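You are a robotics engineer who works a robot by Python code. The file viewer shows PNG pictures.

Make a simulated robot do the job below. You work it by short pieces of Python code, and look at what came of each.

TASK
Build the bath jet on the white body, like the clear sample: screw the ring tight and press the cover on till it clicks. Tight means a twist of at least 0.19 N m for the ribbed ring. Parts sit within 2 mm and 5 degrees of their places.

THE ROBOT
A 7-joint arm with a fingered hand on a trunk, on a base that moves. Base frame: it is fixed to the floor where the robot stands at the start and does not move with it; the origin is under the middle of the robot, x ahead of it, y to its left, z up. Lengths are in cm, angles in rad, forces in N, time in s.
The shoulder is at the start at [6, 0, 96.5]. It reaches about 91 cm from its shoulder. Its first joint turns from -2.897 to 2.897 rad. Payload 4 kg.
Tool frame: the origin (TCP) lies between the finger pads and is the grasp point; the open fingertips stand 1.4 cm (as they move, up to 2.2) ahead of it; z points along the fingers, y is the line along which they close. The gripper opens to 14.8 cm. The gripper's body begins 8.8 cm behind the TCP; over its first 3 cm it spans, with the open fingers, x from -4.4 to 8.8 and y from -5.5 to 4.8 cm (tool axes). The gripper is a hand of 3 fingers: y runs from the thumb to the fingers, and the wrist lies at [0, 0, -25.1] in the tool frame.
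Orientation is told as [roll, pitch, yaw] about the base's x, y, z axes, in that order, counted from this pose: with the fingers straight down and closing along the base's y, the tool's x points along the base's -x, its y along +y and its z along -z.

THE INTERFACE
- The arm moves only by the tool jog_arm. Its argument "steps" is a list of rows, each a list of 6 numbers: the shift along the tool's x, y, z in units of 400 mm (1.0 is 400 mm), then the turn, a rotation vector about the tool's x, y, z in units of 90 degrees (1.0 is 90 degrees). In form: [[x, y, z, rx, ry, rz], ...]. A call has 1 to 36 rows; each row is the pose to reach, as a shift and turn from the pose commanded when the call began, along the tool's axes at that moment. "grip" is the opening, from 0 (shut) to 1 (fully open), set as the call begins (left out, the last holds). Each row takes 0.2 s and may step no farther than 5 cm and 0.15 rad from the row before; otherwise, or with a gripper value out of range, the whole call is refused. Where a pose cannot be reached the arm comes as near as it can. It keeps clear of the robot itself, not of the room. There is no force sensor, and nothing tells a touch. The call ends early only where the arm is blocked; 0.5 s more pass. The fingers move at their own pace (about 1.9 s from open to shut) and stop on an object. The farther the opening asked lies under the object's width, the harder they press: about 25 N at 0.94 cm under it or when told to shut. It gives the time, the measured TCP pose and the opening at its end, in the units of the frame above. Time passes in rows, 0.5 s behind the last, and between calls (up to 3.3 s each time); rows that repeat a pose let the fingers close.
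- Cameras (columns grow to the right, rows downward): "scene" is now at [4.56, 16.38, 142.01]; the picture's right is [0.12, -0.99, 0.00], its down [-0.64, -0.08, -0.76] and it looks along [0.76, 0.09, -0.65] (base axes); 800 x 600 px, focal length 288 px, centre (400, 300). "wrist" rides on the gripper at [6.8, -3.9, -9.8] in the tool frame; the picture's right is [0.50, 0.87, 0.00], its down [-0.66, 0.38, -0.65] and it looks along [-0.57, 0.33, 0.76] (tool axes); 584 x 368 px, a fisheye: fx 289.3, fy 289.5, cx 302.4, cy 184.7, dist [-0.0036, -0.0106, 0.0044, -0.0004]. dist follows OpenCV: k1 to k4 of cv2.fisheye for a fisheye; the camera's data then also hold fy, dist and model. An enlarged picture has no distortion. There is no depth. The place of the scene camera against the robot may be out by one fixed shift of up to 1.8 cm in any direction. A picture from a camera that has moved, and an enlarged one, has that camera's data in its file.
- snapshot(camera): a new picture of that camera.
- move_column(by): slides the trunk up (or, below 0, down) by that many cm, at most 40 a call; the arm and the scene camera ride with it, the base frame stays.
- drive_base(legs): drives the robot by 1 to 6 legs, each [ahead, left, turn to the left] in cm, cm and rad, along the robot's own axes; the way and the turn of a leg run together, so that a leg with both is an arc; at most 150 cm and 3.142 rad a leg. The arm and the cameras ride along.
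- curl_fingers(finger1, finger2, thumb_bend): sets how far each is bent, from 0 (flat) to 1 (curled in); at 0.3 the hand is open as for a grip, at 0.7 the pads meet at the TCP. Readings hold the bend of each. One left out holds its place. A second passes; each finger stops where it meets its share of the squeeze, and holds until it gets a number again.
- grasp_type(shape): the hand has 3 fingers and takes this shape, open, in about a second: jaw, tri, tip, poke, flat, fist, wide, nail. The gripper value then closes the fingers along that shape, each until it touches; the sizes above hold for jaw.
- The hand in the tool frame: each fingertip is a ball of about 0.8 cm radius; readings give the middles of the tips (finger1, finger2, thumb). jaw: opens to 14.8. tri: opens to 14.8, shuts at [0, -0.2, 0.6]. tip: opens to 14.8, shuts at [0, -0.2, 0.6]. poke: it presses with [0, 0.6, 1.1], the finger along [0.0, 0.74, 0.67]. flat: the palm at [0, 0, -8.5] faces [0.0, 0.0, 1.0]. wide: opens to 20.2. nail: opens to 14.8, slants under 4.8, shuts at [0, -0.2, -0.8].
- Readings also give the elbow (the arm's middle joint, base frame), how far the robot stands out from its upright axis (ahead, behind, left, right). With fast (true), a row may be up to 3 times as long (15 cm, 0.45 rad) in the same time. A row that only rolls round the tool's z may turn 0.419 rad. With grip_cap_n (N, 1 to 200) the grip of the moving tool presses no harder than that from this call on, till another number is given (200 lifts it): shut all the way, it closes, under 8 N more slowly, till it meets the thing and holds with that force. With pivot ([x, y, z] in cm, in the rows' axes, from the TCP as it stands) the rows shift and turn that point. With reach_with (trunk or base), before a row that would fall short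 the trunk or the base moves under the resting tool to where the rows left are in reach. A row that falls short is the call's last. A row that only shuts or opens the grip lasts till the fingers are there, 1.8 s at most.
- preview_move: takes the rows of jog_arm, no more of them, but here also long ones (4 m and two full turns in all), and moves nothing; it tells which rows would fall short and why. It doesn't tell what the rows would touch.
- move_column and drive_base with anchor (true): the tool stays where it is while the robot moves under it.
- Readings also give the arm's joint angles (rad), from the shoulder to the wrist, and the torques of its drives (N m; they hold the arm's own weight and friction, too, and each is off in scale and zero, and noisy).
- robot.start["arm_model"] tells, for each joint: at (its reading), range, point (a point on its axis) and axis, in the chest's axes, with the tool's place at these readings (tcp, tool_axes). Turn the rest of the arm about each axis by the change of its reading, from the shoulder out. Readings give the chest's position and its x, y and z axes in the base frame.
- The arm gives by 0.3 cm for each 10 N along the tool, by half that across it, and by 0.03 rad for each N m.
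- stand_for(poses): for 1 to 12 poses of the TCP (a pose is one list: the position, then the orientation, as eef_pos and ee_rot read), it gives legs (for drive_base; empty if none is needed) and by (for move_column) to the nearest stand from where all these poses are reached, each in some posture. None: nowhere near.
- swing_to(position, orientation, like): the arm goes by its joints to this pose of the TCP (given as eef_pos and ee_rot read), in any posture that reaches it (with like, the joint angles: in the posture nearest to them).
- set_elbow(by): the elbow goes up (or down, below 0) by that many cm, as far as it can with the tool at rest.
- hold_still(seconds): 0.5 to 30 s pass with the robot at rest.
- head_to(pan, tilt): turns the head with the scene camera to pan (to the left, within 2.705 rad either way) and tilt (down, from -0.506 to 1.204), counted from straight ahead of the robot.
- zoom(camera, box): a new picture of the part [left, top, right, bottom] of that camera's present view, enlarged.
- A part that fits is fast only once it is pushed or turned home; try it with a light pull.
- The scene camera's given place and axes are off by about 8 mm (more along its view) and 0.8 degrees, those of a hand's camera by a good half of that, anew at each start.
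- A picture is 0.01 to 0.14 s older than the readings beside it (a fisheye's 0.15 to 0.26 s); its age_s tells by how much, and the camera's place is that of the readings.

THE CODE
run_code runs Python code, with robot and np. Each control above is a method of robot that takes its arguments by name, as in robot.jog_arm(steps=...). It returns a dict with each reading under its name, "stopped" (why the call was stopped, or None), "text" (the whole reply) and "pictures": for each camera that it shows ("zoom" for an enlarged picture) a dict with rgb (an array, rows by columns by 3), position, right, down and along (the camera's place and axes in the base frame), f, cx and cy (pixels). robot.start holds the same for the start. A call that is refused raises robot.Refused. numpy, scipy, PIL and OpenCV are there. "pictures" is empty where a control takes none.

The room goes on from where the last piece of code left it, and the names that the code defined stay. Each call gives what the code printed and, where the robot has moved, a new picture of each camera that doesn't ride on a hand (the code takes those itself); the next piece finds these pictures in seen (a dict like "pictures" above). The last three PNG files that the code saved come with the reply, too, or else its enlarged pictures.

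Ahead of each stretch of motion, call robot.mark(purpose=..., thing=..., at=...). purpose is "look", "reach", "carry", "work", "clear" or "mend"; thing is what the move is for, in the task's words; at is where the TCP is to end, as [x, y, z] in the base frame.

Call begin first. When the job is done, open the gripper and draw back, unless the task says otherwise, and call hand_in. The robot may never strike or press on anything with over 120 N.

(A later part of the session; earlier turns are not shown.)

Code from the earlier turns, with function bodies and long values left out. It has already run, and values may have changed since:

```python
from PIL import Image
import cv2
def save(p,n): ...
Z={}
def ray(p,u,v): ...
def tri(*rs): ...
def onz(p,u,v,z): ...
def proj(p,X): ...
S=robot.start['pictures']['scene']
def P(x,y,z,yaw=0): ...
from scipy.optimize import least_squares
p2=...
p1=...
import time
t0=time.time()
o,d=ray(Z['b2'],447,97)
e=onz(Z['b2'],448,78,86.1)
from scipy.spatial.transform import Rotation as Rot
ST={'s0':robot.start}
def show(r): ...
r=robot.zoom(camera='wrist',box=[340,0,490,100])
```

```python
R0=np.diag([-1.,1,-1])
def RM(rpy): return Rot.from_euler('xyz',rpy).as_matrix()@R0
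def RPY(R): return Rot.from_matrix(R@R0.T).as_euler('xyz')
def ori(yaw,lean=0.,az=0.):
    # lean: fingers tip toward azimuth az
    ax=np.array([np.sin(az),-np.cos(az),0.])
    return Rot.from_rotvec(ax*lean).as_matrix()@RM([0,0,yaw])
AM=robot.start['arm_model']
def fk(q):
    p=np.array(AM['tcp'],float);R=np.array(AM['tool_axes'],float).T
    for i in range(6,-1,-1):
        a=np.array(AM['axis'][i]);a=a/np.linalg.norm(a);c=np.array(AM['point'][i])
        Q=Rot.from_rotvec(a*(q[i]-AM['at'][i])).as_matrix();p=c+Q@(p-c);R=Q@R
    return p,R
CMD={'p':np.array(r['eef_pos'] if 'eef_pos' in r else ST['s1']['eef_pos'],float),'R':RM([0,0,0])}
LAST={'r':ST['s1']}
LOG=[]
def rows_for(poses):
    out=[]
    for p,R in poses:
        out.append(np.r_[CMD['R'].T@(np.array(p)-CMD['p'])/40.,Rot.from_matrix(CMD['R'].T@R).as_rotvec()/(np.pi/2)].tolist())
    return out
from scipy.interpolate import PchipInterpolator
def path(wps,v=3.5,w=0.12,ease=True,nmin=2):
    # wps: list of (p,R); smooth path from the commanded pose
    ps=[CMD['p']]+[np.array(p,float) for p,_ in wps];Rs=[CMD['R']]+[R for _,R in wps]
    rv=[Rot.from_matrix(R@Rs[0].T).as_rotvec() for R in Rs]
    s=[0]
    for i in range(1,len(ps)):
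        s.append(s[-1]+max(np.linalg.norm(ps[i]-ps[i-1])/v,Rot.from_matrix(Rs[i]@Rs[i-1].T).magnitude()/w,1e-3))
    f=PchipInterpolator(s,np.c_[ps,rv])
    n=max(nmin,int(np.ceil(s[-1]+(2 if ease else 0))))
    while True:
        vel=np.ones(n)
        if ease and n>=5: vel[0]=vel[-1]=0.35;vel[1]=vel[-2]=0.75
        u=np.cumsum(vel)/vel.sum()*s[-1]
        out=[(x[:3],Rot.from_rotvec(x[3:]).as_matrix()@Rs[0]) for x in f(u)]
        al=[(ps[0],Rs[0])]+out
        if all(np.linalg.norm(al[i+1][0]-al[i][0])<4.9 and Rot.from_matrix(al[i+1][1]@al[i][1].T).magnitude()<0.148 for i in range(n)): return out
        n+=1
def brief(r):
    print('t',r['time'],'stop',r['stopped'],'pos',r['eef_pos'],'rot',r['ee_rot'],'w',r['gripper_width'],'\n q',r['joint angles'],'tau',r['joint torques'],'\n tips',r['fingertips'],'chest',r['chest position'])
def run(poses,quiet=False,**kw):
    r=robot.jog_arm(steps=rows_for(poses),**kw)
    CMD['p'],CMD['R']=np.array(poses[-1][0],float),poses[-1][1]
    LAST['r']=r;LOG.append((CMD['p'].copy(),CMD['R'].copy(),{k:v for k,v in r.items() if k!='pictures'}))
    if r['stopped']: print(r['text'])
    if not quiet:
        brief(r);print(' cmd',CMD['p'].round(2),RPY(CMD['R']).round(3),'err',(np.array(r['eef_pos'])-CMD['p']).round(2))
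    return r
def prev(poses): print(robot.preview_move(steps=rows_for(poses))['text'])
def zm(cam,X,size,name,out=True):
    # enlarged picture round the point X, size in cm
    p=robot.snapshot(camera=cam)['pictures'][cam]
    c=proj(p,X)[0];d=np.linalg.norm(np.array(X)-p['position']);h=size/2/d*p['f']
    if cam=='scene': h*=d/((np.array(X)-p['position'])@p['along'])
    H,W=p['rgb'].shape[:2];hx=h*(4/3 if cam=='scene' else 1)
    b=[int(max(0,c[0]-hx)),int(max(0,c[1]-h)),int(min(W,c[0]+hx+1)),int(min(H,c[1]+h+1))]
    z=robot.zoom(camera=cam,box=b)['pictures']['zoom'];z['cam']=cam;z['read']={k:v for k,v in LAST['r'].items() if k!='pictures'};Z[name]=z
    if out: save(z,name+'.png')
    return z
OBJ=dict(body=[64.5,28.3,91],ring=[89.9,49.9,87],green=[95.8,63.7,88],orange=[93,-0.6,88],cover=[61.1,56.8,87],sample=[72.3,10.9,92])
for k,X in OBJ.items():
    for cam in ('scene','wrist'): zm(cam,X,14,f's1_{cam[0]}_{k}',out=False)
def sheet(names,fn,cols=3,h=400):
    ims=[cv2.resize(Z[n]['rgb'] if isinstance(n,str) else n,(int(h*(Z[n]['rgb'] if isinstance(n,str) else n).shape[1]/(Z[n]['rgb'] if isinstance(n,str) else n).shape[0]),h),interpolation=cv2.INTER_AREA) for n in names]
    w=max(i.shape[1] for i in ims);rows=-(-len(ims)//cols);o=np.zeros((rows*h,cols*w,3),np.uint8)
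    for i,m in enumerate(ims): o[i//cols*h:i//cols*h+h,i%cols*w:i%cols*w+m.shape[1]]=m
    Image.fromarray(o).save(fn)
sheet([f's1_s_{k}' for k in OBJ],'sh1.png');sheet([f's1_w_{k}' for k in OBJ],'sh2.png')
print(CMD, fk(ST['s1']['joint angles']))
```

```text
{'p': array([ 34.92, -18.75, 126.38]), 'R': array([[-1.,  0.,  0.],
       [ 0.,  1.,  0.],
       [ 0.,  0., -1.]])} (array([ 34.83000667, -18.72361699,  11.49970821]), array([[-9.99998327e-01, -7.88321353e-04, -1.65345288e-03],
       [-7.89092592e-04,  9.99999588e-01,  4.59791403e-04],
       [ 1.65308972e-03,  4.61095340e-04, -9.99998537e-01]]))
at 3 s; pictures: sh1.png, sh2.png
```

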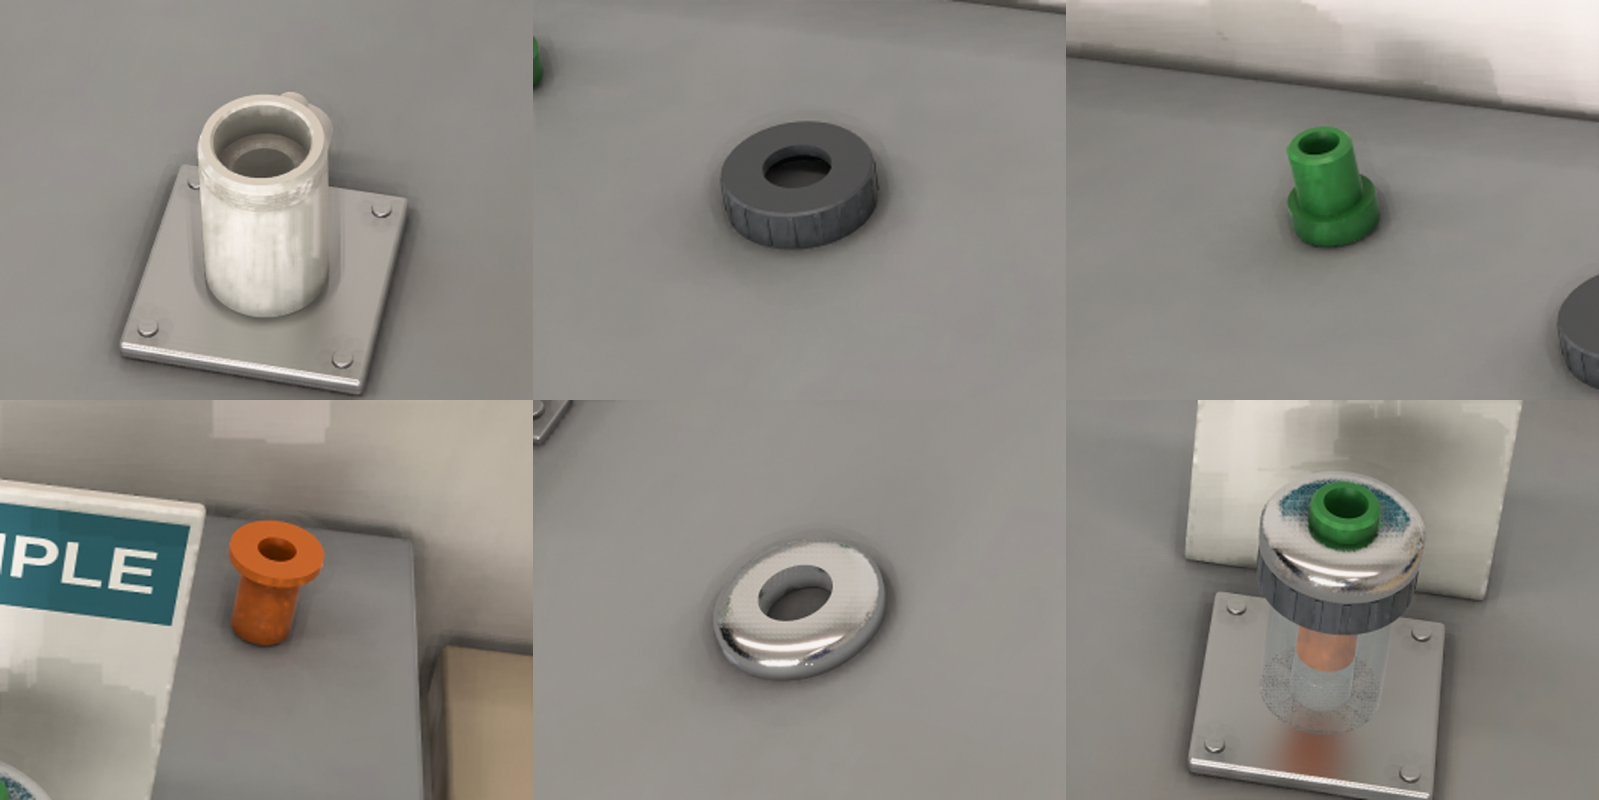

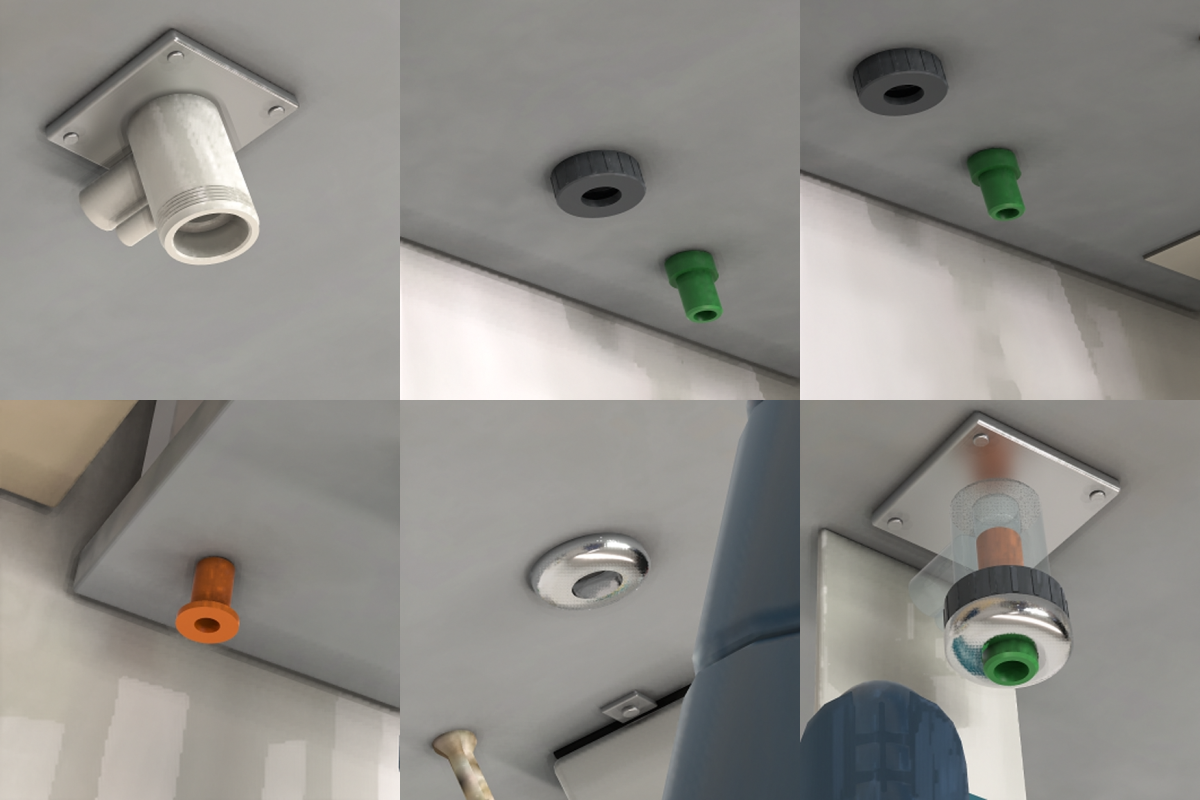

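```python
ps=path([([39,-19,108],ori(0.52))])
prev(ps)
r=run(ps,grip=0.4)
W=robot.snapshot(camera='wrist')['pictures']['wrist'];save(W,'wr.png');Z['s2_w']=W
zm('wrist',[0,0,80],50,'col')
```

```text
every row is in reach
fingertips at the last pose, as now bent (base frame): [[30.7, -19.0, 107.5], [43.1, -11.9, 107.5], [43.0, -26.1, 107.5]]
t 4.8 stop None pos [39.09, -18.77, 108.02] rot [0.003, -0.002, 0.52] w 5.62 
 q [0.058, 0.176, -0.51, 1.988, 0.105, 1.002, -2.707] tau [-0.1, -9.46, 0.22, -5.64, -0.06, -0.05, 0.03] 
 tips [[2.74, 1.65, 0.49], [-2.69, 1.63, 0.52], [0.06, -3.7, 0.49]] chest [-0.0, 0.06, 114.87]
 cmd [ 39. -19. 108.] [0.   0.   0.52] err [0.09 0.23 0.02]
at 5 s; pictures: scene, wr.png, col.png
```

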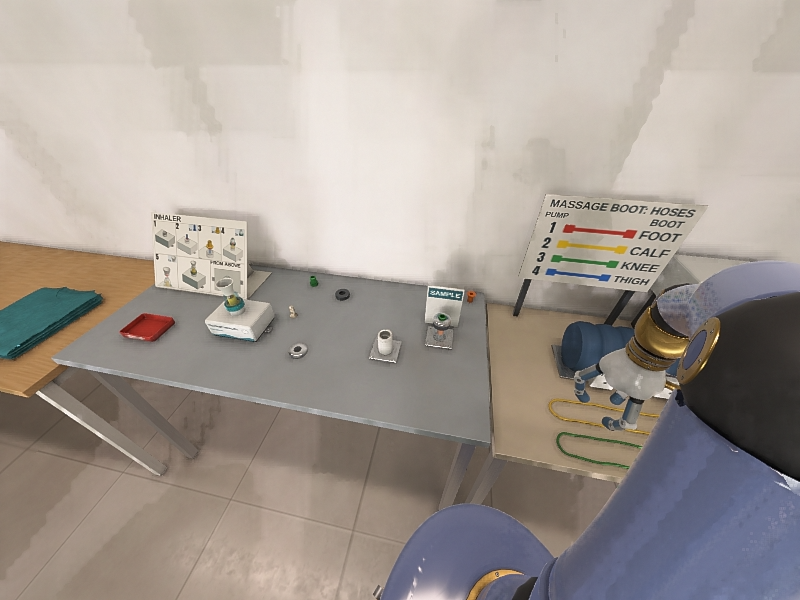

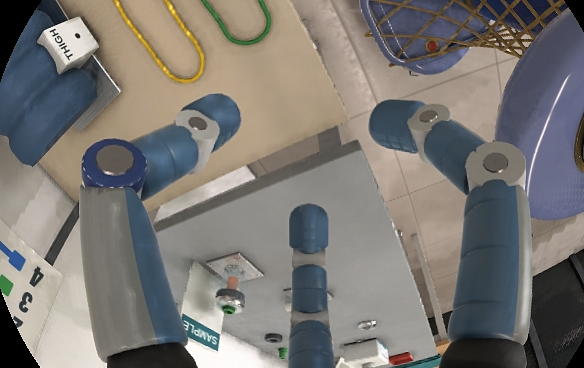

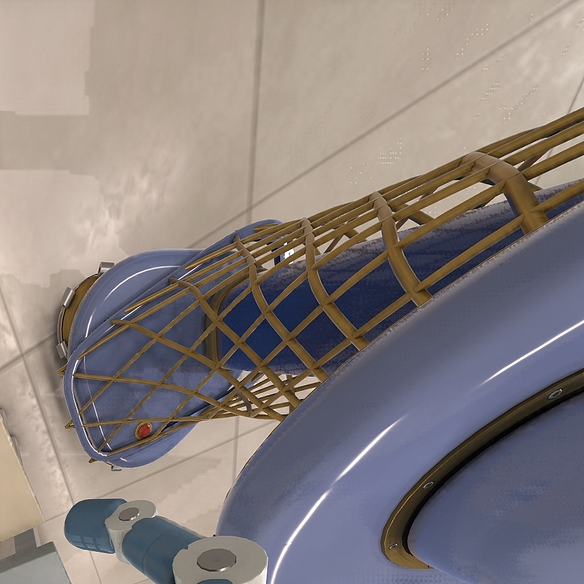

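```python
c=Z['col']
for nm,pts in (('rear',[(235,240),(305,218),(380,192),(470,155),(584,105)]),('front',[(140,455),(215,412),(250,417),(280,421)]),('plate',[(225,500),(270,435),(330,378),(420,308),(520,238),(584,203)])):
    for u,v in pts:
        o,d=ray(c,u,v)
        t=-(o[:2]@d[:2])/(d[:2]@d[:2]);x=o+t*d
        print(nm,(u,v),'closest',x.round(1),'r',np.hypot(*x[:2]).round(1),'at86',onz(c,u,v,86).round(1),'at83',onz(c,u,v,83).round(1))
print(c['position'])
zm('wrist',[0,0,86],35,'col2');zm('wrist',[0,0,0.],10,'tmp',out=False)
r=robot.zoom(camera='wrist',box=[60,60,300,300]);save(r['pictures']['zoom'],'f1.png');Z['f1']=r['pictures']['zoom']
zm('scene',[39,-19,111],22,'hand')
```

```text
rear (235, 240) closest [ -3.6 -17.9  49.8] r 18.2 at86 [ 17. -22.  86.] at83 [ 15.3 -21.6  83. ]
rear (305, 218) closest [ -3.8 -17.   62.7] r 17.4 at86 [ 12.7 -20.6  86. ] at83 [ 10.5 -20.1  83. ]
rear (380, 192) closest [ -3.8 -16.5  71.5] r 17.0 at86 [  8.4 -19.4  86. ] at83 [  5.8 -18.8  83. ]
rear (470, 155) closest [ -3.8 -16.5  78.4] r 17.0 at86 [  3.7 -18.3  86. ] at83 [  0.7 -17.6  83. ]
rear (584, 105) closest [ -3.8 -16.7  84. ] r 17.2 at86 [ -1.5 -17.2  86. ] at83 [ -5.  -16.5  83. ]
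front (140, 455) closest [15.3  8.8 47. ] r 17.6 at86 [ 26.1 -10.1  86. ] at83 [25.3 -8.7 83. ]
front (215, 412) closest [ 3.5  3.7 55.8] r 5.1 at86 [ 18.8 -10.5  86. ] at83 [17.3 -9.1 83. ]
front (250, 417) closest [ 3.   3.3 64.7] r 4.4 at86 [15.8 -8.3 86. ] at83 [14.  -6.7 83. ]
front (280, 421) closest [ 2.6  3.  70.6] r 4.0 at86 [13.2 -6.3 86. ] at83 [11.1 -4.5 83. ]
plate (225, 500) closest [13.1  8.4 76.1] r 15.6 at86 [18.3  0.4 86. ] at83 [16.7  2.8 83. ]
plate (270, 435) closest [ 4.1  4.2 71. ] r 5.9 at86 [14.  -5.3 86. ] at83 [12.  -3.4 83. ]
plate (330, 378) closest [-0.8 -1.2 73.3] r 1.5 at86 [ 9.4 -8.2 86. ] at83 [ 7.  -6.6 83. ]
plate (420, 308) closest [-3.3 -6.7 78.6] r 7.5 at86 [  3.9 -10.3  86. ] at83 [ 0.9 -8.8 83. ]
plate (520, 238) closest [ -4.  -10.4  83.4] r 11.2 at86 [ -1.1 -11.6  86. ] at83 [ -4.5 -10.2  83. ]
plate (584, 203) closest [ -4.1 -11.6  86. ] r 12.3 at86 [ -4.1 -11.6  86. ] at83 [ -7.8 -10.3  83. ]
[ 35.02 -25.58 117.78]
at 5 s; pictures: col2.png, f1.png, hand.png
```

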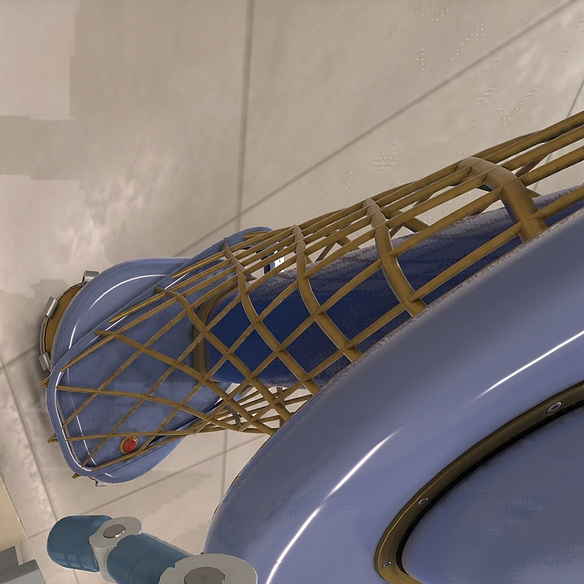

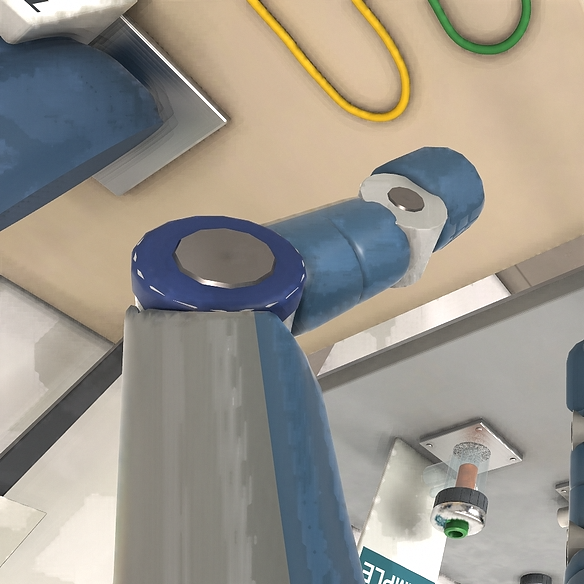

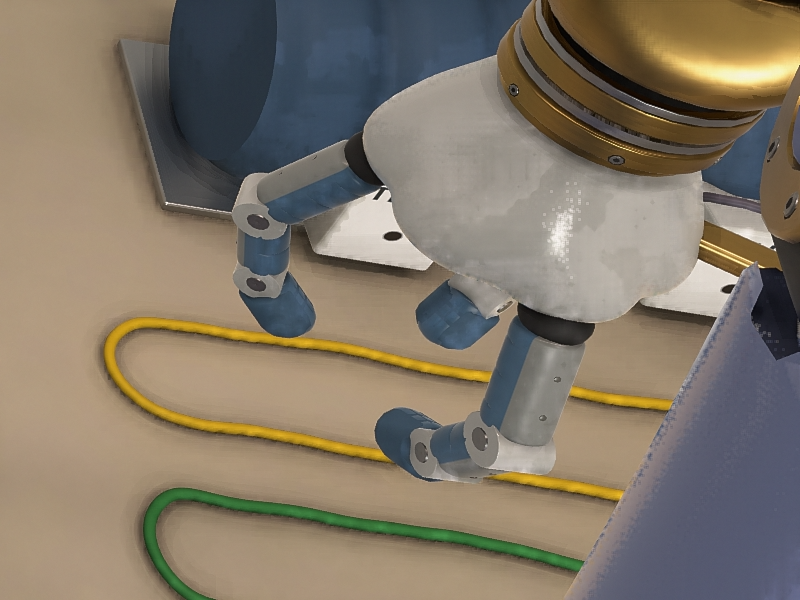

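```python
for k in ('a','s','w','g','s2','c','l','o','b2'): Z[k]['cam']='scene'
for k in ('w1','w2','w3','b1','b3','b4','s2_w','f1'): Z[k]['cam']='wrist'
Z['S0']=S;S['cam']='scene';Z['W0']=robot.start['pictures']['wrist'];Z['W0']['cam']='wrist'
a=1.5;b=584/400
OBS={
'body':[('w',382,185),('w3',292,270),('s1_s_body',263*a,140*a),('s1_w_body',211*b,236*b)],
'bFL':[('w',233,438),('w3',346,128),('s1_s_body',147.5*a,326.5*a),('s1_w_body',276.5*b,111.5*b)],
'bFR':[('w',485,474),('w3',253,87),('s1_s_body',342*a,358*a),('s1_w_body',176*b,57*b)],
'bBR':[('w',535,309),('w3',146,149),('s1_s_body',381.5*a,209*a),('s1_w_body',70.5*b,138.5*b)],
'ring':[('g',612,376),('w3',205,390),('s1_s_ring',(797-533)*a,166.5*a),('s1_w_ring',201*b,196*b)],
'green':[('g',179,164),('w3',294,481),('s1_s_green',(1319-1066)*a,143*a),('s1_w_green',207.5*b,213*b)],
'orange':[('o',404,266),('w1',89,281),('s1_s_orange',277*a,149*a),('s1_w_orange',207*b,225*b)],
'sample':[('s2',410,137),('w2',274,415),('s1_s_sample',(1345-1066)*a,102*a),('s1_w_sample',211.5*b,269*b)],
'sFR':[('s2',488,494),('w2',233,96),('s1_s_sample',(1409-1066)*a,373*a),('s1_w_sample',180.5*b,41*b)],
'sFL':[('s2',243,461),('w2',378,151),('s1_s_sample',(1214-1066)*a,343*a),('s1_w_sample',297.5*b,96*b)],
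'cover':[('c',383,447),('s1_s_cover',(795-533)*a,193*a),('s1_w_cover',198*b,186*b)],
'tFR':[('b2',448,78),('s2_w',357,142),('W0',394,138)],
'tBR':[('o',620,290),('w1',33,258),('s1_s_orange',411*a,140*a),('s1_w_orange',76*b,190*b)],
}
CAL={'scene':np.zeros(6),'wrist':np.zeros(6)}
def cal(p,x=None):
    if isinstance(p,str): p=Z[p]
    x=CAL[p['cam']] if x is None else x
    C=np.c_[p['right'],p['down'],p['along']];u,_,vt=np.linalg.svd(C);C=u@vt
    C2=C@Rot.from_rotvec(x[3:]).as_matrix()
    q=dict(p);q['position']=p['position']+C@x[:3];q['right'],q['down'],q['along']=C2.T
    return q
def BA(OBS):
    names=list(OBS);X0=np.array([tri(*[ray(Z[n],u,v) for n,u,v in OBS[k]])[0] for k in names])
    def f(x):
        cs={'scene':x[:6],'wrist':x[6:12]};X=x[12:].reshape(-1,3);res=[]
        for k,Xk in zip(names,X):
            for n,u,v in OBS[k]:
                p=cal(Z[n],cs[Z[n]['cam']]);d=np.linalg.norm(Xk-p['position'])
                s=np.hypot(0.07/d*p['f'],1.5)
                res+=list((proj(p,Xk)[0]-[u,v])/s)
        return np.r_[res,x[:3]/1.0,x[3:6]/0.01,x[6:9]/0.35,x[9:12]/0.006]
    s=least_squares(f,np.r_[np.zeros(12),X0.ravel()])
    print('cost',s.cost,'scene',s.x[:6].round(3),'wrist',s.x[6:12].round(3))
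    C=np.sqrt(np.diag(np.linalg.inv(s.jac.T@s.jac)))
    out=dict(zip(names,s.x[12:].reshape(-1,3)))
    for k,e in zip(names,C[12:].reshape(-1,3)): print(k,out[k].round(2),e.round(2))
    return s.x[:6],s.x[6:12],out
CAL['scene'],CAL['wrist'],PT=BA(OBS)
for u,v in ((3,317),(250,358),(508,403)): print(onz(cal(S),u,v,PT['tFR'][2]).round(1))
print('leg',[onz(cal('b2'),u,v,0).round(1) for u,v in ((274,343),(298,349),(279,290))])
print('plate',[onz(cal('b2'),u,v,75).round(1).tolist()[:2] for u,v in p2])
```

```text
cost 20.52210481969631 scene [-0.082  0.013  0.601  0.004  0.001 -0.008] wrist [-0.526  0.354  0.243 -0.005 -0.007 -0.001]
body [65.85 28.48 93.27] [0.42 0.39 0.37]
bFL [62.64 32.37 86.33] [0.44 0.39 0.37]
bFR [62.1  25.16 86.4 ] [0.42 0.38 0.36]
bBR [69.26 24.68 86.44] [0.42 0.39 0.37]
ring [91.64 50.38 87.22] [0.52 0.47 0.45]
green [97.54 64.43 89.41] [0.58 0.5  0.49]
orange [94.93 -0.62 89.65] [0.44 0.44 0.43]
sample [73.64 11.   96.12] [0.39 0.38 0.37]
sFR [69.88  7.64 86.55] [0.39 0.37 0.37]
sFL [70.35 14.79 86.54] [0.4  0.38 0.37]
cover [61.9  57.05 86.59] [0.52 0.43 0.41]
tFR [40.21 -2.72 84.86] [0.32 0.33 0.43]
tBR [100.68  -6.65  86.07] [0.47 0.46 0.46]
[ 49.3 134.3  84.9]
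[44.8 58.2 84.9]
[40.6 -2.8 84.9]
leg [array([43.6,  2.5,  0. ]), array([43.3, -1.2,  0. ]), array([51.1,  1.8,  0. ])]
plate [[9.4, 19.7], [12.5, 18.6], [15.4, 16.7], [18.7, 14.3], [21.7, 10.9], [23.1, 8.1], [23.8, 5.1], [23.8, 0.8], [22.8, -2.6], [21.2, -5.7], [18.8, -8.4], [15.3, -10.9]]
at 5 s; pictures: none, as the robot has not moved
```

```python
r=robot.drive_base(legs=[[21.0,21.0,0.0]]);show(r);LAST['r']=r
```

```text
time: 7.1
eef_pos: [59.72, 2.03, 108.13]
ee_rot: [0.0, -0.001, 0.519]
gripper_width: 5.97
shape: jaw
bend: [0.54, 0.54, 0.54]
fingertips: [[3.24, 1.95, 0.61], [-3.25, 1.88, 0.63], [0.0, -3.85, 0.57]]
joint angles: [0.058, 0.176, -0.51, 1.988, 0.105, 1.002, -2.707]
joint torques: [0.21, -9.24, -0.17, -5.66, -0.04, 0.07, 0.04]
elbow: [35.75, 18.32, 147.3]
trunk travel left (down, up): [-58.4, 0.6]
robot x, y, heading: [20.72, 21.0, -0.002]
stands out: [44.6, 29.1, 33.6, 28.4]
chest position: [20.69, 20.81, 114.83]
chest axes: [[1.0, 0.0001, -0.0005], [-0.0001, 1.0, -0.0004], [0.0005, 0.0004, 1.0]]
head pan, tilt: [0.12, 0.707]
at 7 s; pictures: scene
```

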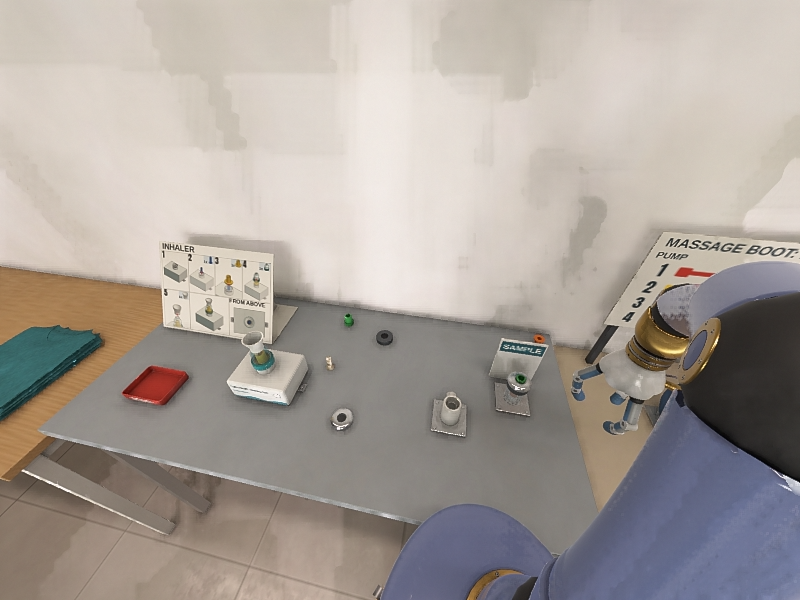

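```python
CMD['p']=np.array(r['eef_pos'],float);CMD['R']=RM([0,0,0.519])
OBJ=dict(body=[65.8,28.5,90.5],ring=[91.6,50.4,86.6],green=[97.5,64.4,87.6],orange=[94.9,-0.6,88],cover=[61.9,57,86.5],sample=[73.6,11,91])
for k,X in OBJ.items():
    for cam in ('scene','wrist'):
        try: zm(cam,X,14,f's3_{cam[0]}_{k}',out=False)
        except Exception as e: print(k,cam,e)
W=robot.snapshot(camera='wrist')['pictures']['wrist'];W['cam']='wrist';save(W,'wr.png');Z['s3_w']=W
sheet([f's3_s_{k}' for k in OBJ],'sh1.png');sheet([f's3_w_{k}' for k in OBJ],'sh2.png')
```

```text
at 7 s; pictures: wr.png, sh1.png, sh2.png
```

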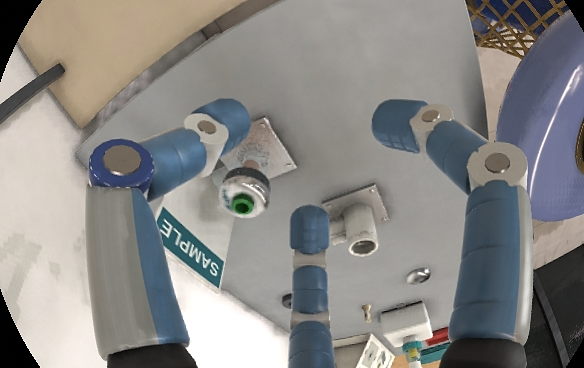

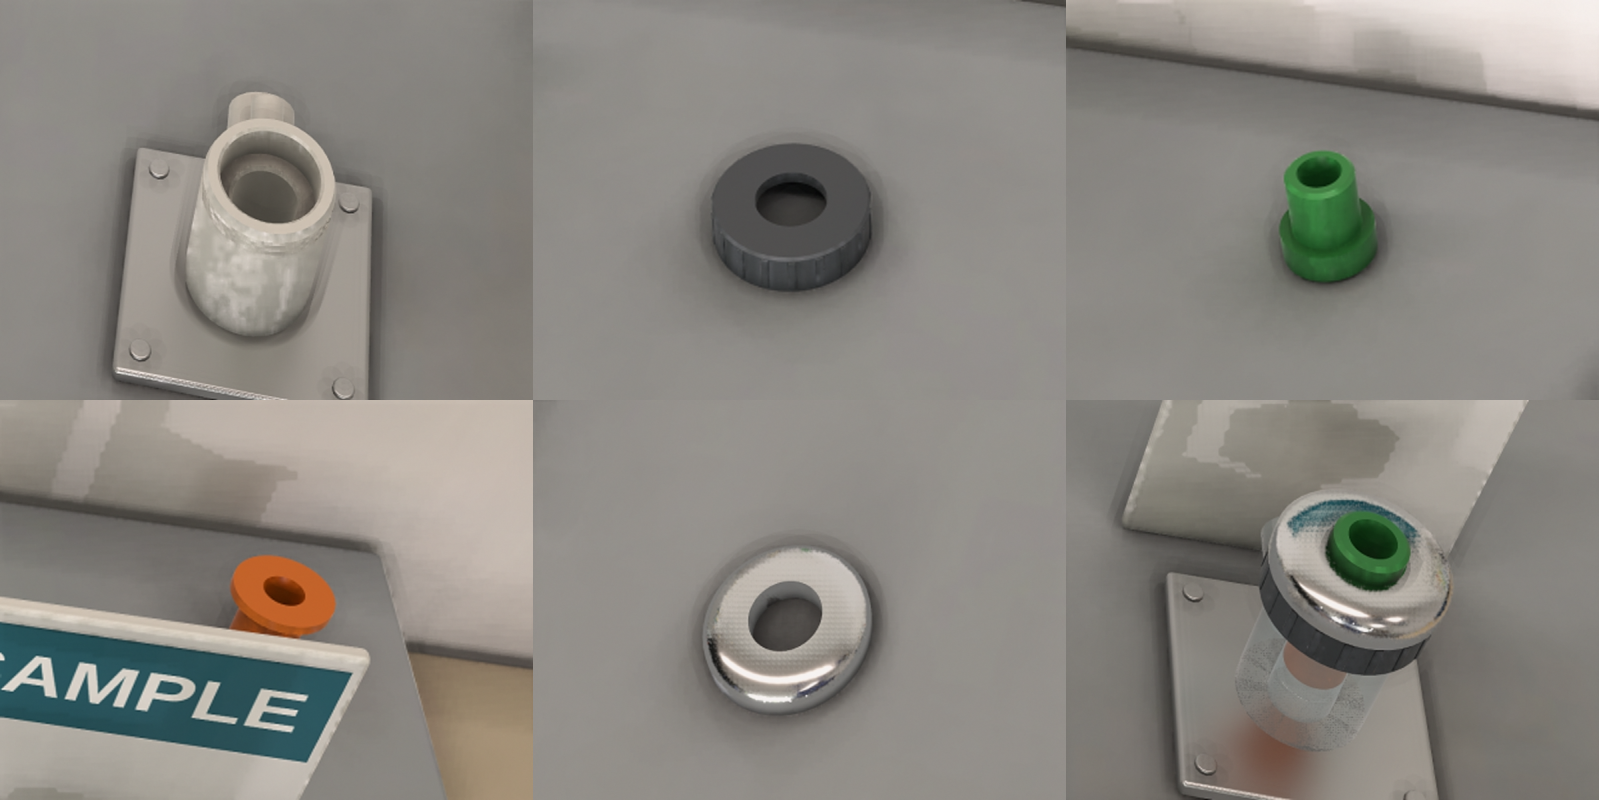

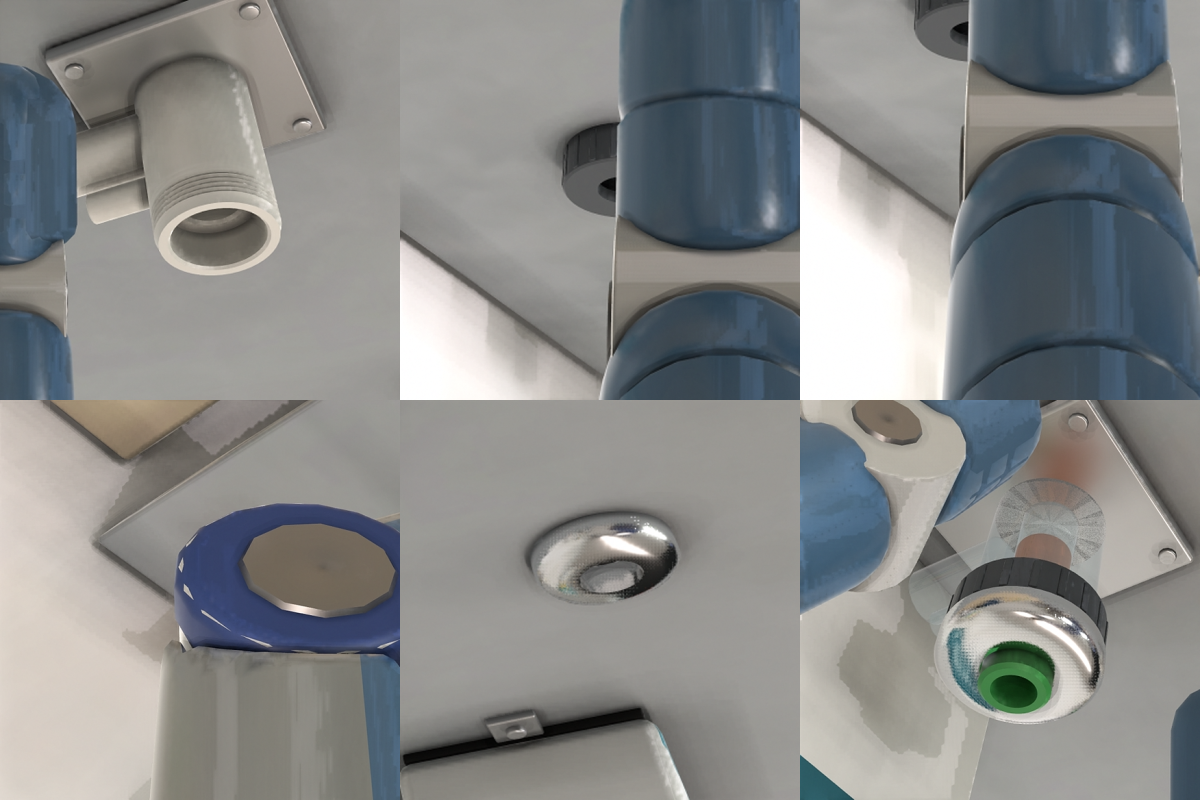

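```python
OBS['body']+=[('s3_s_body',269.5*a,177.5*a),('s3_w_body',218*b,236*b)]
OBS['bFL']+=[('s3_s_body',139.5*a,349*a),('s3_w_body',302.5*b,125*b)]
OBS['bFR']+=[('s3_s_body',343*a,387*a),('s3_w_body',250*b,11.5*b)]
OBS['bBR']+=[('s3_s_body',349.5*a,204*a),('s3_w_body',74*b,72*b)]
OBS['ring']+=[('s3_s_ring',(791-533)*a,199.5*a)]
OBS['green']+=[('s3_s_green',(1319-1066)*a,171.5*a)]
OBS['orange']+=[('s3_s_orange',284*a,191*a)]
OBS['cover']+=[('s3_s_cover',(785-533)*a,216*a)]
OBS['sample']+=[('s3_s_sample',(1373.5-1066)*a,138.5*a),('s3_w_sample',214*b,293*b)]
OBS['sFR']+=[('s3_w_sample',278*b,23*b)]
OBS['sFL']+=[('s3_s_sample',(1206-1066)*a,363*a),('s3_w_sample',367.5*b,157*b)]
OBS['tBR']+=[('s3_s_orange',376*a,150*a),('s3_w_orange',95*b,143*b)]
OBS['signTR']=[('s',529,57),('s1_s_orange',205*a,107*a),('s3_s_orange',369*a,254*a)]
OBS.pop('tFR')
CAL['scene'],CAL['wrist'],PT=BA(OBS)
def circ(c,r,n=(0,0,1),N=120):
    n=np.array(n,float);n/=np.linalg.norm(n);e1=np.cross([0,1,0],n);e1/=np.linalg.norm(e1);e2=np.cross(n,e1)
    t=np.linspace(0,2*np.pi,N,endpoint=False);return np.array(c)+r*(np.outer(np.cos(t),e1)+np.outer(np.sin(t),e2))
def over(n,circs,pts=(),p=None):
    p=cal(n) if p is None else p;im=p['rgb'].copy()
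    for c in circs:
        for u,v in proj(p,circ(*c,N=40) if len(c)==3 else circ(*c,(0,0,1),N=40)): cv2.circle(im,(int((u-.5)*16),int((v-.5)*16)),20,(255,0,255),-1,cv2.LINE_AA,4)
    for X in pts:
        u,v=proj(p,X)[0];cv2.circle(im,(int((u-.5)*16),int((v-.5)*16)),40,(255,0,0),-1,cv2.LINE_AA,4)
    return im
dz=lambda h:np.array([0,0,h])
B=PT['body'];O=PT['orange'];G=PT['green'];RG=PT['ring'];CV=PT['cover']
sheet([over('s3_s_body',[(B,1.72),(B,2.15),(B-dz(1.7),1.72),(B-dz(1.7),1.2),(B-dz(7.1),2.2)]),
over('s1_s_orange',[(O,1.68),(O-dz(.4),1.68),(O-dz(3.9),1.12)]),
over('s3_s_green',[(G,.75),(G-dz(.15),1.2),(G-dz(2.7),1.68),(G-dz(3.9),1.68)]),
over('s3_s_ring',[(RG,1.25),(RG,2.8),(RG-dz(1.6),2.8)]),
over('s3_s_cover',[(CV,1.25),(CV-dz(1.0),2.8)]),
over('s3_w_body',[(B,1.72),(B,2.15),(B-dz(1.7),1.72),(B-dz(1.7),1.2),(B-dz(7.1),2.2)])],'sh1.png',h=450)
```

```text
cost 21.625128415503386 scene [-0.325  0.409  0.396  0.004 -0.004 -0.012] wrist [-0.09   0.215  0.088 -0.005 -0.005 -0.004]
body [65.4  29.03 93.09] [0.15 0.15 0.34]
bFL [62.11 32.86 86.23] [0.15 0.15 0.34]
bFR [61.65 25.68 86.27] [0.15 0.15 0.34]
bBR [68.79 25.21 86.33] [0.16 0.15 0.34]
ring [91.1  51.06 87.08] [0.17 0.17 0.36]
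green [96.95 65.16 89.26] [0.17 0.18 0.37]
orange [9.490e+01 3.000e-02 8.935e+01] [0.23 0.17 0.36]
sample [73.27 11.56 96.  ] [0.18 0.15 0.34]
sFR [69.52  8.18 86.41] [0.19 0.15 0.35]
sFL [69.97 15.35 86.39] [0.17 0.15 0.34]
cover [61.2  57.48 86.53] [0.14 0.16 0.36]
tBR [101.2   -6.01  85.51] [0.24 0.18 0.37]
signTR [ 79.87   5.19 102.42] [0.23 0.17 0.37]
at 7 s; pictures: sh1.png
```

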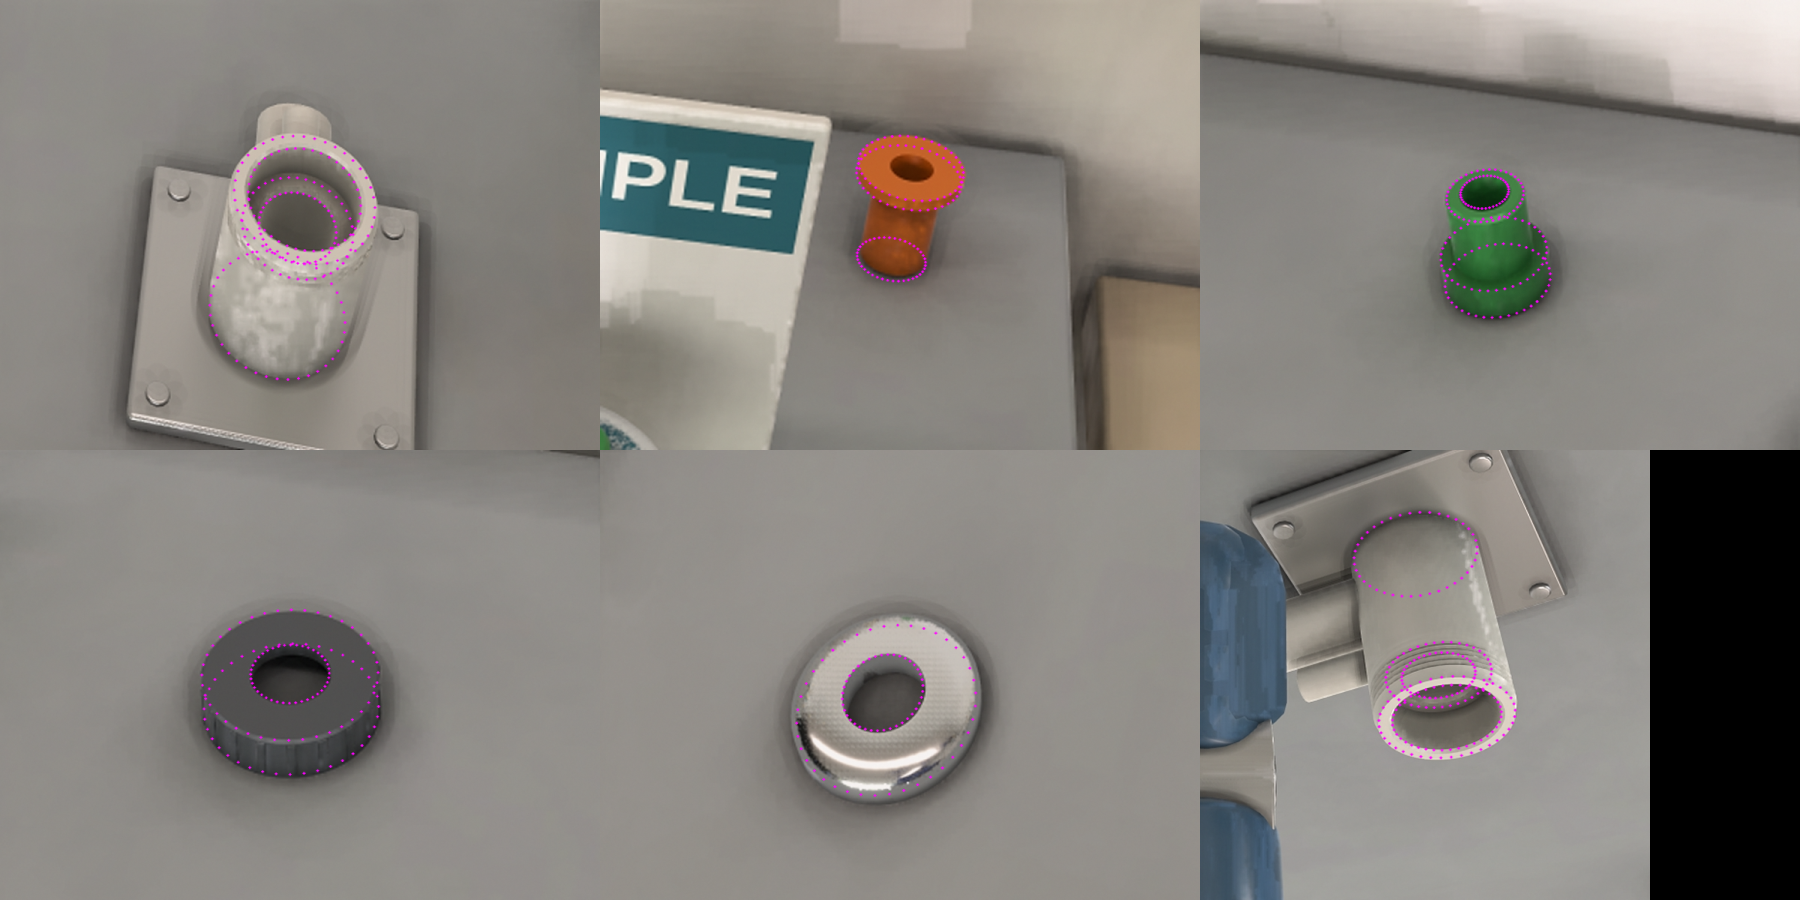

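```python
def intool(p,rd=None):
    # camera in tool frame
    rd=rd or LAST['r'];R=RM(rd['ee_rot']);t=np.array(rd['eef_pos']);q=dict(p)
    q['position']=R.T@(p['position']-t)
    for k in ('right','down','along'): q[k]=R.T@p[k]
    return q
Wt=intool(cal('s3_w'));print(Wt['position'],intool(Z['s3_w'])['position'])
for nm,az,sgn,pts in (('f1',np.radians(30),-1,[(495,160),(431,115)]),('th',np.radians(-90),1,[(120,160),(206,127)])):
    e=np.array([np.cos(az),np.sin(az),0]);n=np.array([-e[1],e[0],0])
    for u,v in pts:
        o,d=ray(Wt,u,v);t=(sgn*1.0-o@n)/(d@n);x=o+t*d;print(nm,'r',(x@e).round(2),'z',x[2].round(2))
print(proj(Wt,np.array(LAST['r']['fingertips'])))
print('edge',[onz(cal('s3_w'),u,v,85.45).round(1) for u,v in ((466,0),(475,50),(482,110))])
print('poster leg',onz(cal(S),528,278,85.4).round(1))
for lean in (10,11,12,13,14):
    Rg=ori(np.radians(25),np.radians(lean),np.radians(-5))
    print(lean,Rg[:,2].round(3),np.linalg.norm(O+dz(0.3)-Rg[:,2]*25.1-np.array([26.7,20.8,114.85])))
```

```text
[ 6.46965964 -3.85970624 -9.66078763] [ 6.70508858 -3.89195077 -9.58670988]
f1 r 6.1 z -4.54
f1 r 5.32 z -1.55
th r 6.04 z -4.57
th r 4.38 z -1.7
[[386.19617201 125.49190336]
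 [305.52610607 217.52883068]
 [225.16135796 123.23570078]]
edge [array([40.1,  4.9, 85.4]), array([41. , 11.4, 85.4]), array([41.9, 20.4, 85.4])]
poster leg [ 87.5 -15.8  85.4]
10 [ 0.173 -0.015 -0.985] 67.03637996238979
11 [ 0.19  -0.017 -0.982] 66.61690628473615
12 [ 0.207 -0.018 -0.978] 66.19916921557665
13 [ 0.224 -0.02  -0.974] 65.78333029367401
14 [ 0.241 -0.021 -0.97 ] 65.36955361684193
at 7 s; pictures: none, as the robot has not moved
```

```python
OFF=np.array([6.8,-3.9,-9.8])
_w=robot.start['pictures']['wrist'];CW=R0.T@np.c_[_w['right'],_w['down'],_w['along']]
def toolpose(p):
    C=np.c_[p['right'],p['down'],p['along']];u,_,vt=np.linalg.svd(C@CW.T);R=u@vt
    return p['position']-R@OFF,R
for n in ('W0','s1_w_body','s2_w','s3_w'):
    t,R=toolpose(Z[n]);print(n,t.round(2),RPY(R).round(4),Z[n]['position'])
t,R=toolpose(Z['s3_w']);CMD['p']=t+np.array([0,-0.1,0]);CMD['R']=RM([0,0,0.52])
for lean in (11,12,13,14,15):
    Rg=ori(np.radians(25),np.radians(lean),np.radians(-5))
    print(lean);prev(path([([77,-2,107],ori(np.radians(27),np.radians(lean*.6),np.radians(-5))),([91,-.5,98],Rg),(O+dz(.4),Rg)]))
```

```text
W0 [ 34.79 -18.78 108.03] [-0. -0.  0.] [ 27.99 -22.68 117.83]
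s1_w_body [ 34.86 -18.53 126.26] [-0.0007  0.0019  0.0011] [ 28.08 -22.43 136.08]
s2_w [ 38.98 -18.79 108.  ] [ 0.0015 -0.0014  0.5207] [ 35.02 -25.58 117.78]
s3_w [ 59.79   2.09 107.92] [ 1.000e-04 -8.000e-04  5.203e-01] [ 55.82  -4.68 117.71]
11
every row is in reach
fingertips at the last pose, as now bent (base frame): [[91.3, 0.4, 88.6], [97.0, 3.1, 89.7], [96.5, -3.4, 89.7]]
12
every row is in reach
fingertips at the last pose, as now bent (base frame): [[91.4, 0.4, 88.6], [97.0, 3.1, 89.7], [96.5, -3.4, 89.8]]
13
every row is in reach
fingertips at the last pose, as now bent (base frame): [[91.4, 0.4, 88.5], [97.0, 3.1, 89.8], [96.5, -3.4, 89.8]]
14
every row is in reach
fingertips at the last pose, as now bent (base frame): [[91.4, 0.4, 88.5], [97.0, 3.1, 89.8], [96.5, -3.4, 89.8]]
15
every row is in reach
fingertips at the last pose, as now bent (base frame): [[91.4, 0.4, 88.4], [97.0, 3.1, 89.8], [96.5, -3.4, 89.9]]
at 7 s; pictures: scene
```

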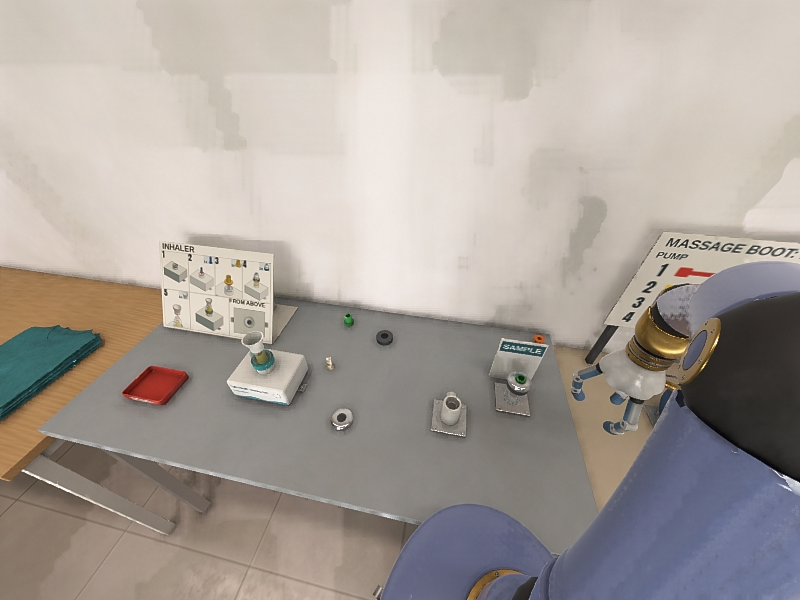

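```python
def wristd(q4):
    q=np.array(AM['at']);q[3]=q4;p,R=fk(q);return np.linalg.norm(p-25.07*R[:,2]-[6,0,0])
print([(q,round(wristd(q),2)) for q in (0.035,0.1,0.2,0.3,0.4,0.5,0.6,0.8)])
Rg=ori(np.radians(25),np.radians(13.5),np.radians(-5))
r=run(path([([77,-2,107],ori(np.radians(27),np.radians(8),np.radians(-5))),([89,-1,101],Rg),(O+dz(.4)-6*Rg[:,2],Rg)]))
W=robot.snapshot(camera='wrist')['pictures']['wrist'];W['cam']='wrist';save(W,'wr.png');Z['s4_w']=W
print(toolpose(W)[0])
zm('wrist',O-dz(1),8,'s4_w_orange');zm('scene',O+dz(3),20,'s4_s_orange')
```

```text
[(0.035, np.float64(66.14)), (0.1, np.float64(66.3)), (0.2, np.float64(66.42)), (0.3, np.float64(66.37)), (0.4, np.float64(66.16)), (0.5, np.float64(65.78)), (0.6, np.float64(65.23)), (0.8, np.float64(63.66))]
t 10.2 stop None pos [93.34, 0.23, 95.57] rot [-0.116, -0.206, 0.45] w 5.97 
 q [0.208, 1.155, -0.33, 0.723, 0.408, 1.077, -2.475] tau [0.1, -22.1, -0.99, -5.9, 0.14, -0.29, -0.08] 
 tips [[3.24, 1.95, 0.61], [-3.25, 1.88, 0.63], [0.0, -3.85, 0.57]] chest [20.75, 20.82, 114.93]
 cmd [93.5   0.15 95.58] [-0.119 -0.204  0.449] err [-0.16  0.08 -0.01]
[93.4432528   0.2782447  95.40299849]
at 10 s; pictures: scene, wr.png, s4_w_orange.png, s4_s_orange.png
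```

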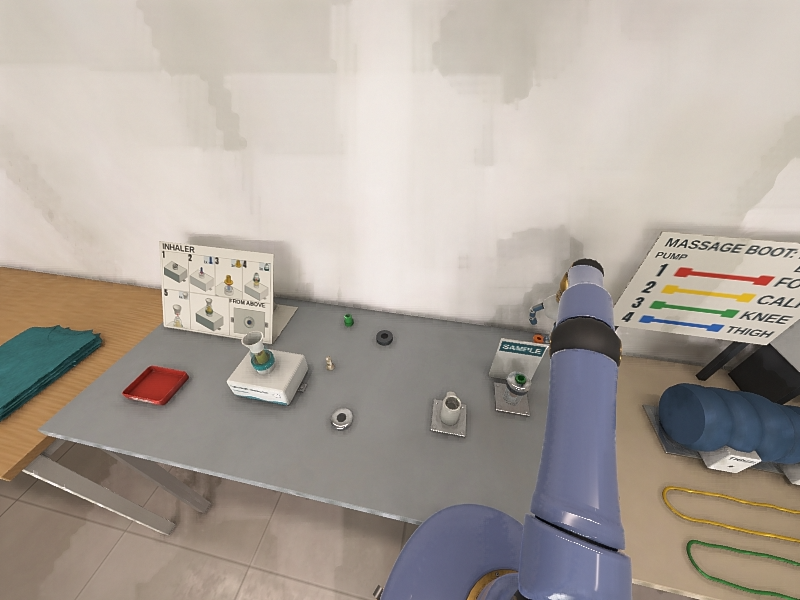

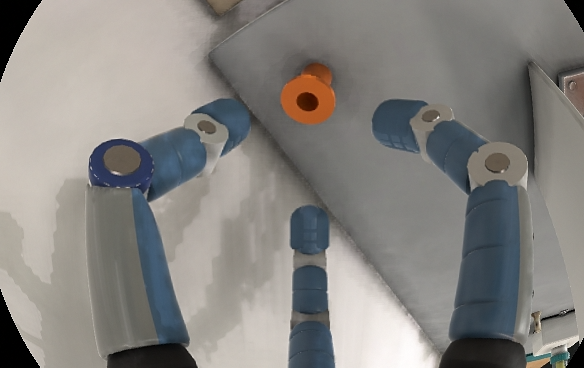

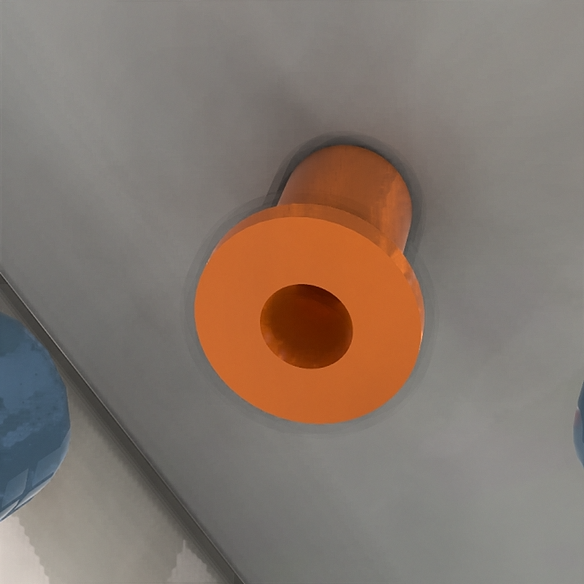

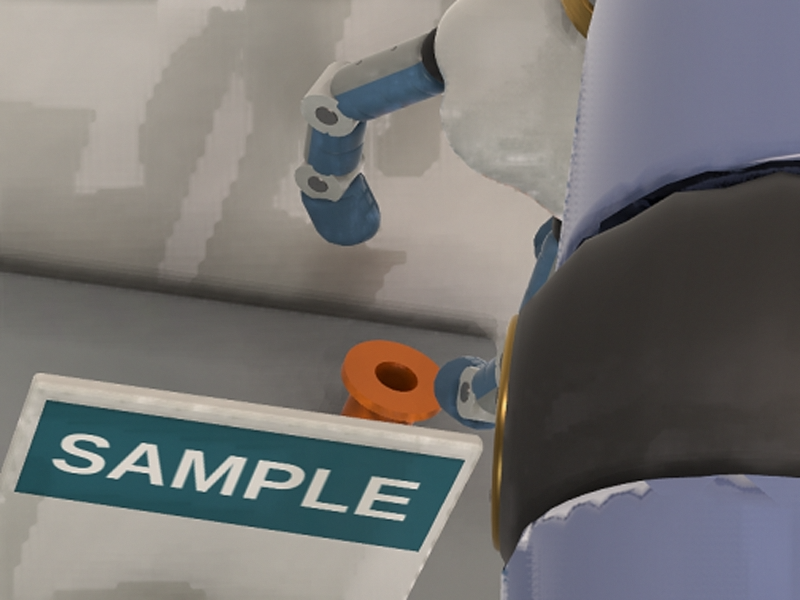

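```python
def tipsworld(p,tips=None):
    t,R=toolpose(p);tips=np.array(LAST['r']['fingertips'] if tips is None else tips);return t+tips@R.T
TW=tipsworld(Z['s4_w'])
ims=[]
for i in range(3):
    z=zm('wrist',TW[i],4.5,f's4_tip{i}',out=False);p=cal(z)
    n=TW[i]-p['position'];ims.append(over(z,[(TW[i],0.8,n)],[TW[i]]))
sheet(ims,'sh1.png',h=584)
```

```text
at 10 s; pictures: sh1.png
```

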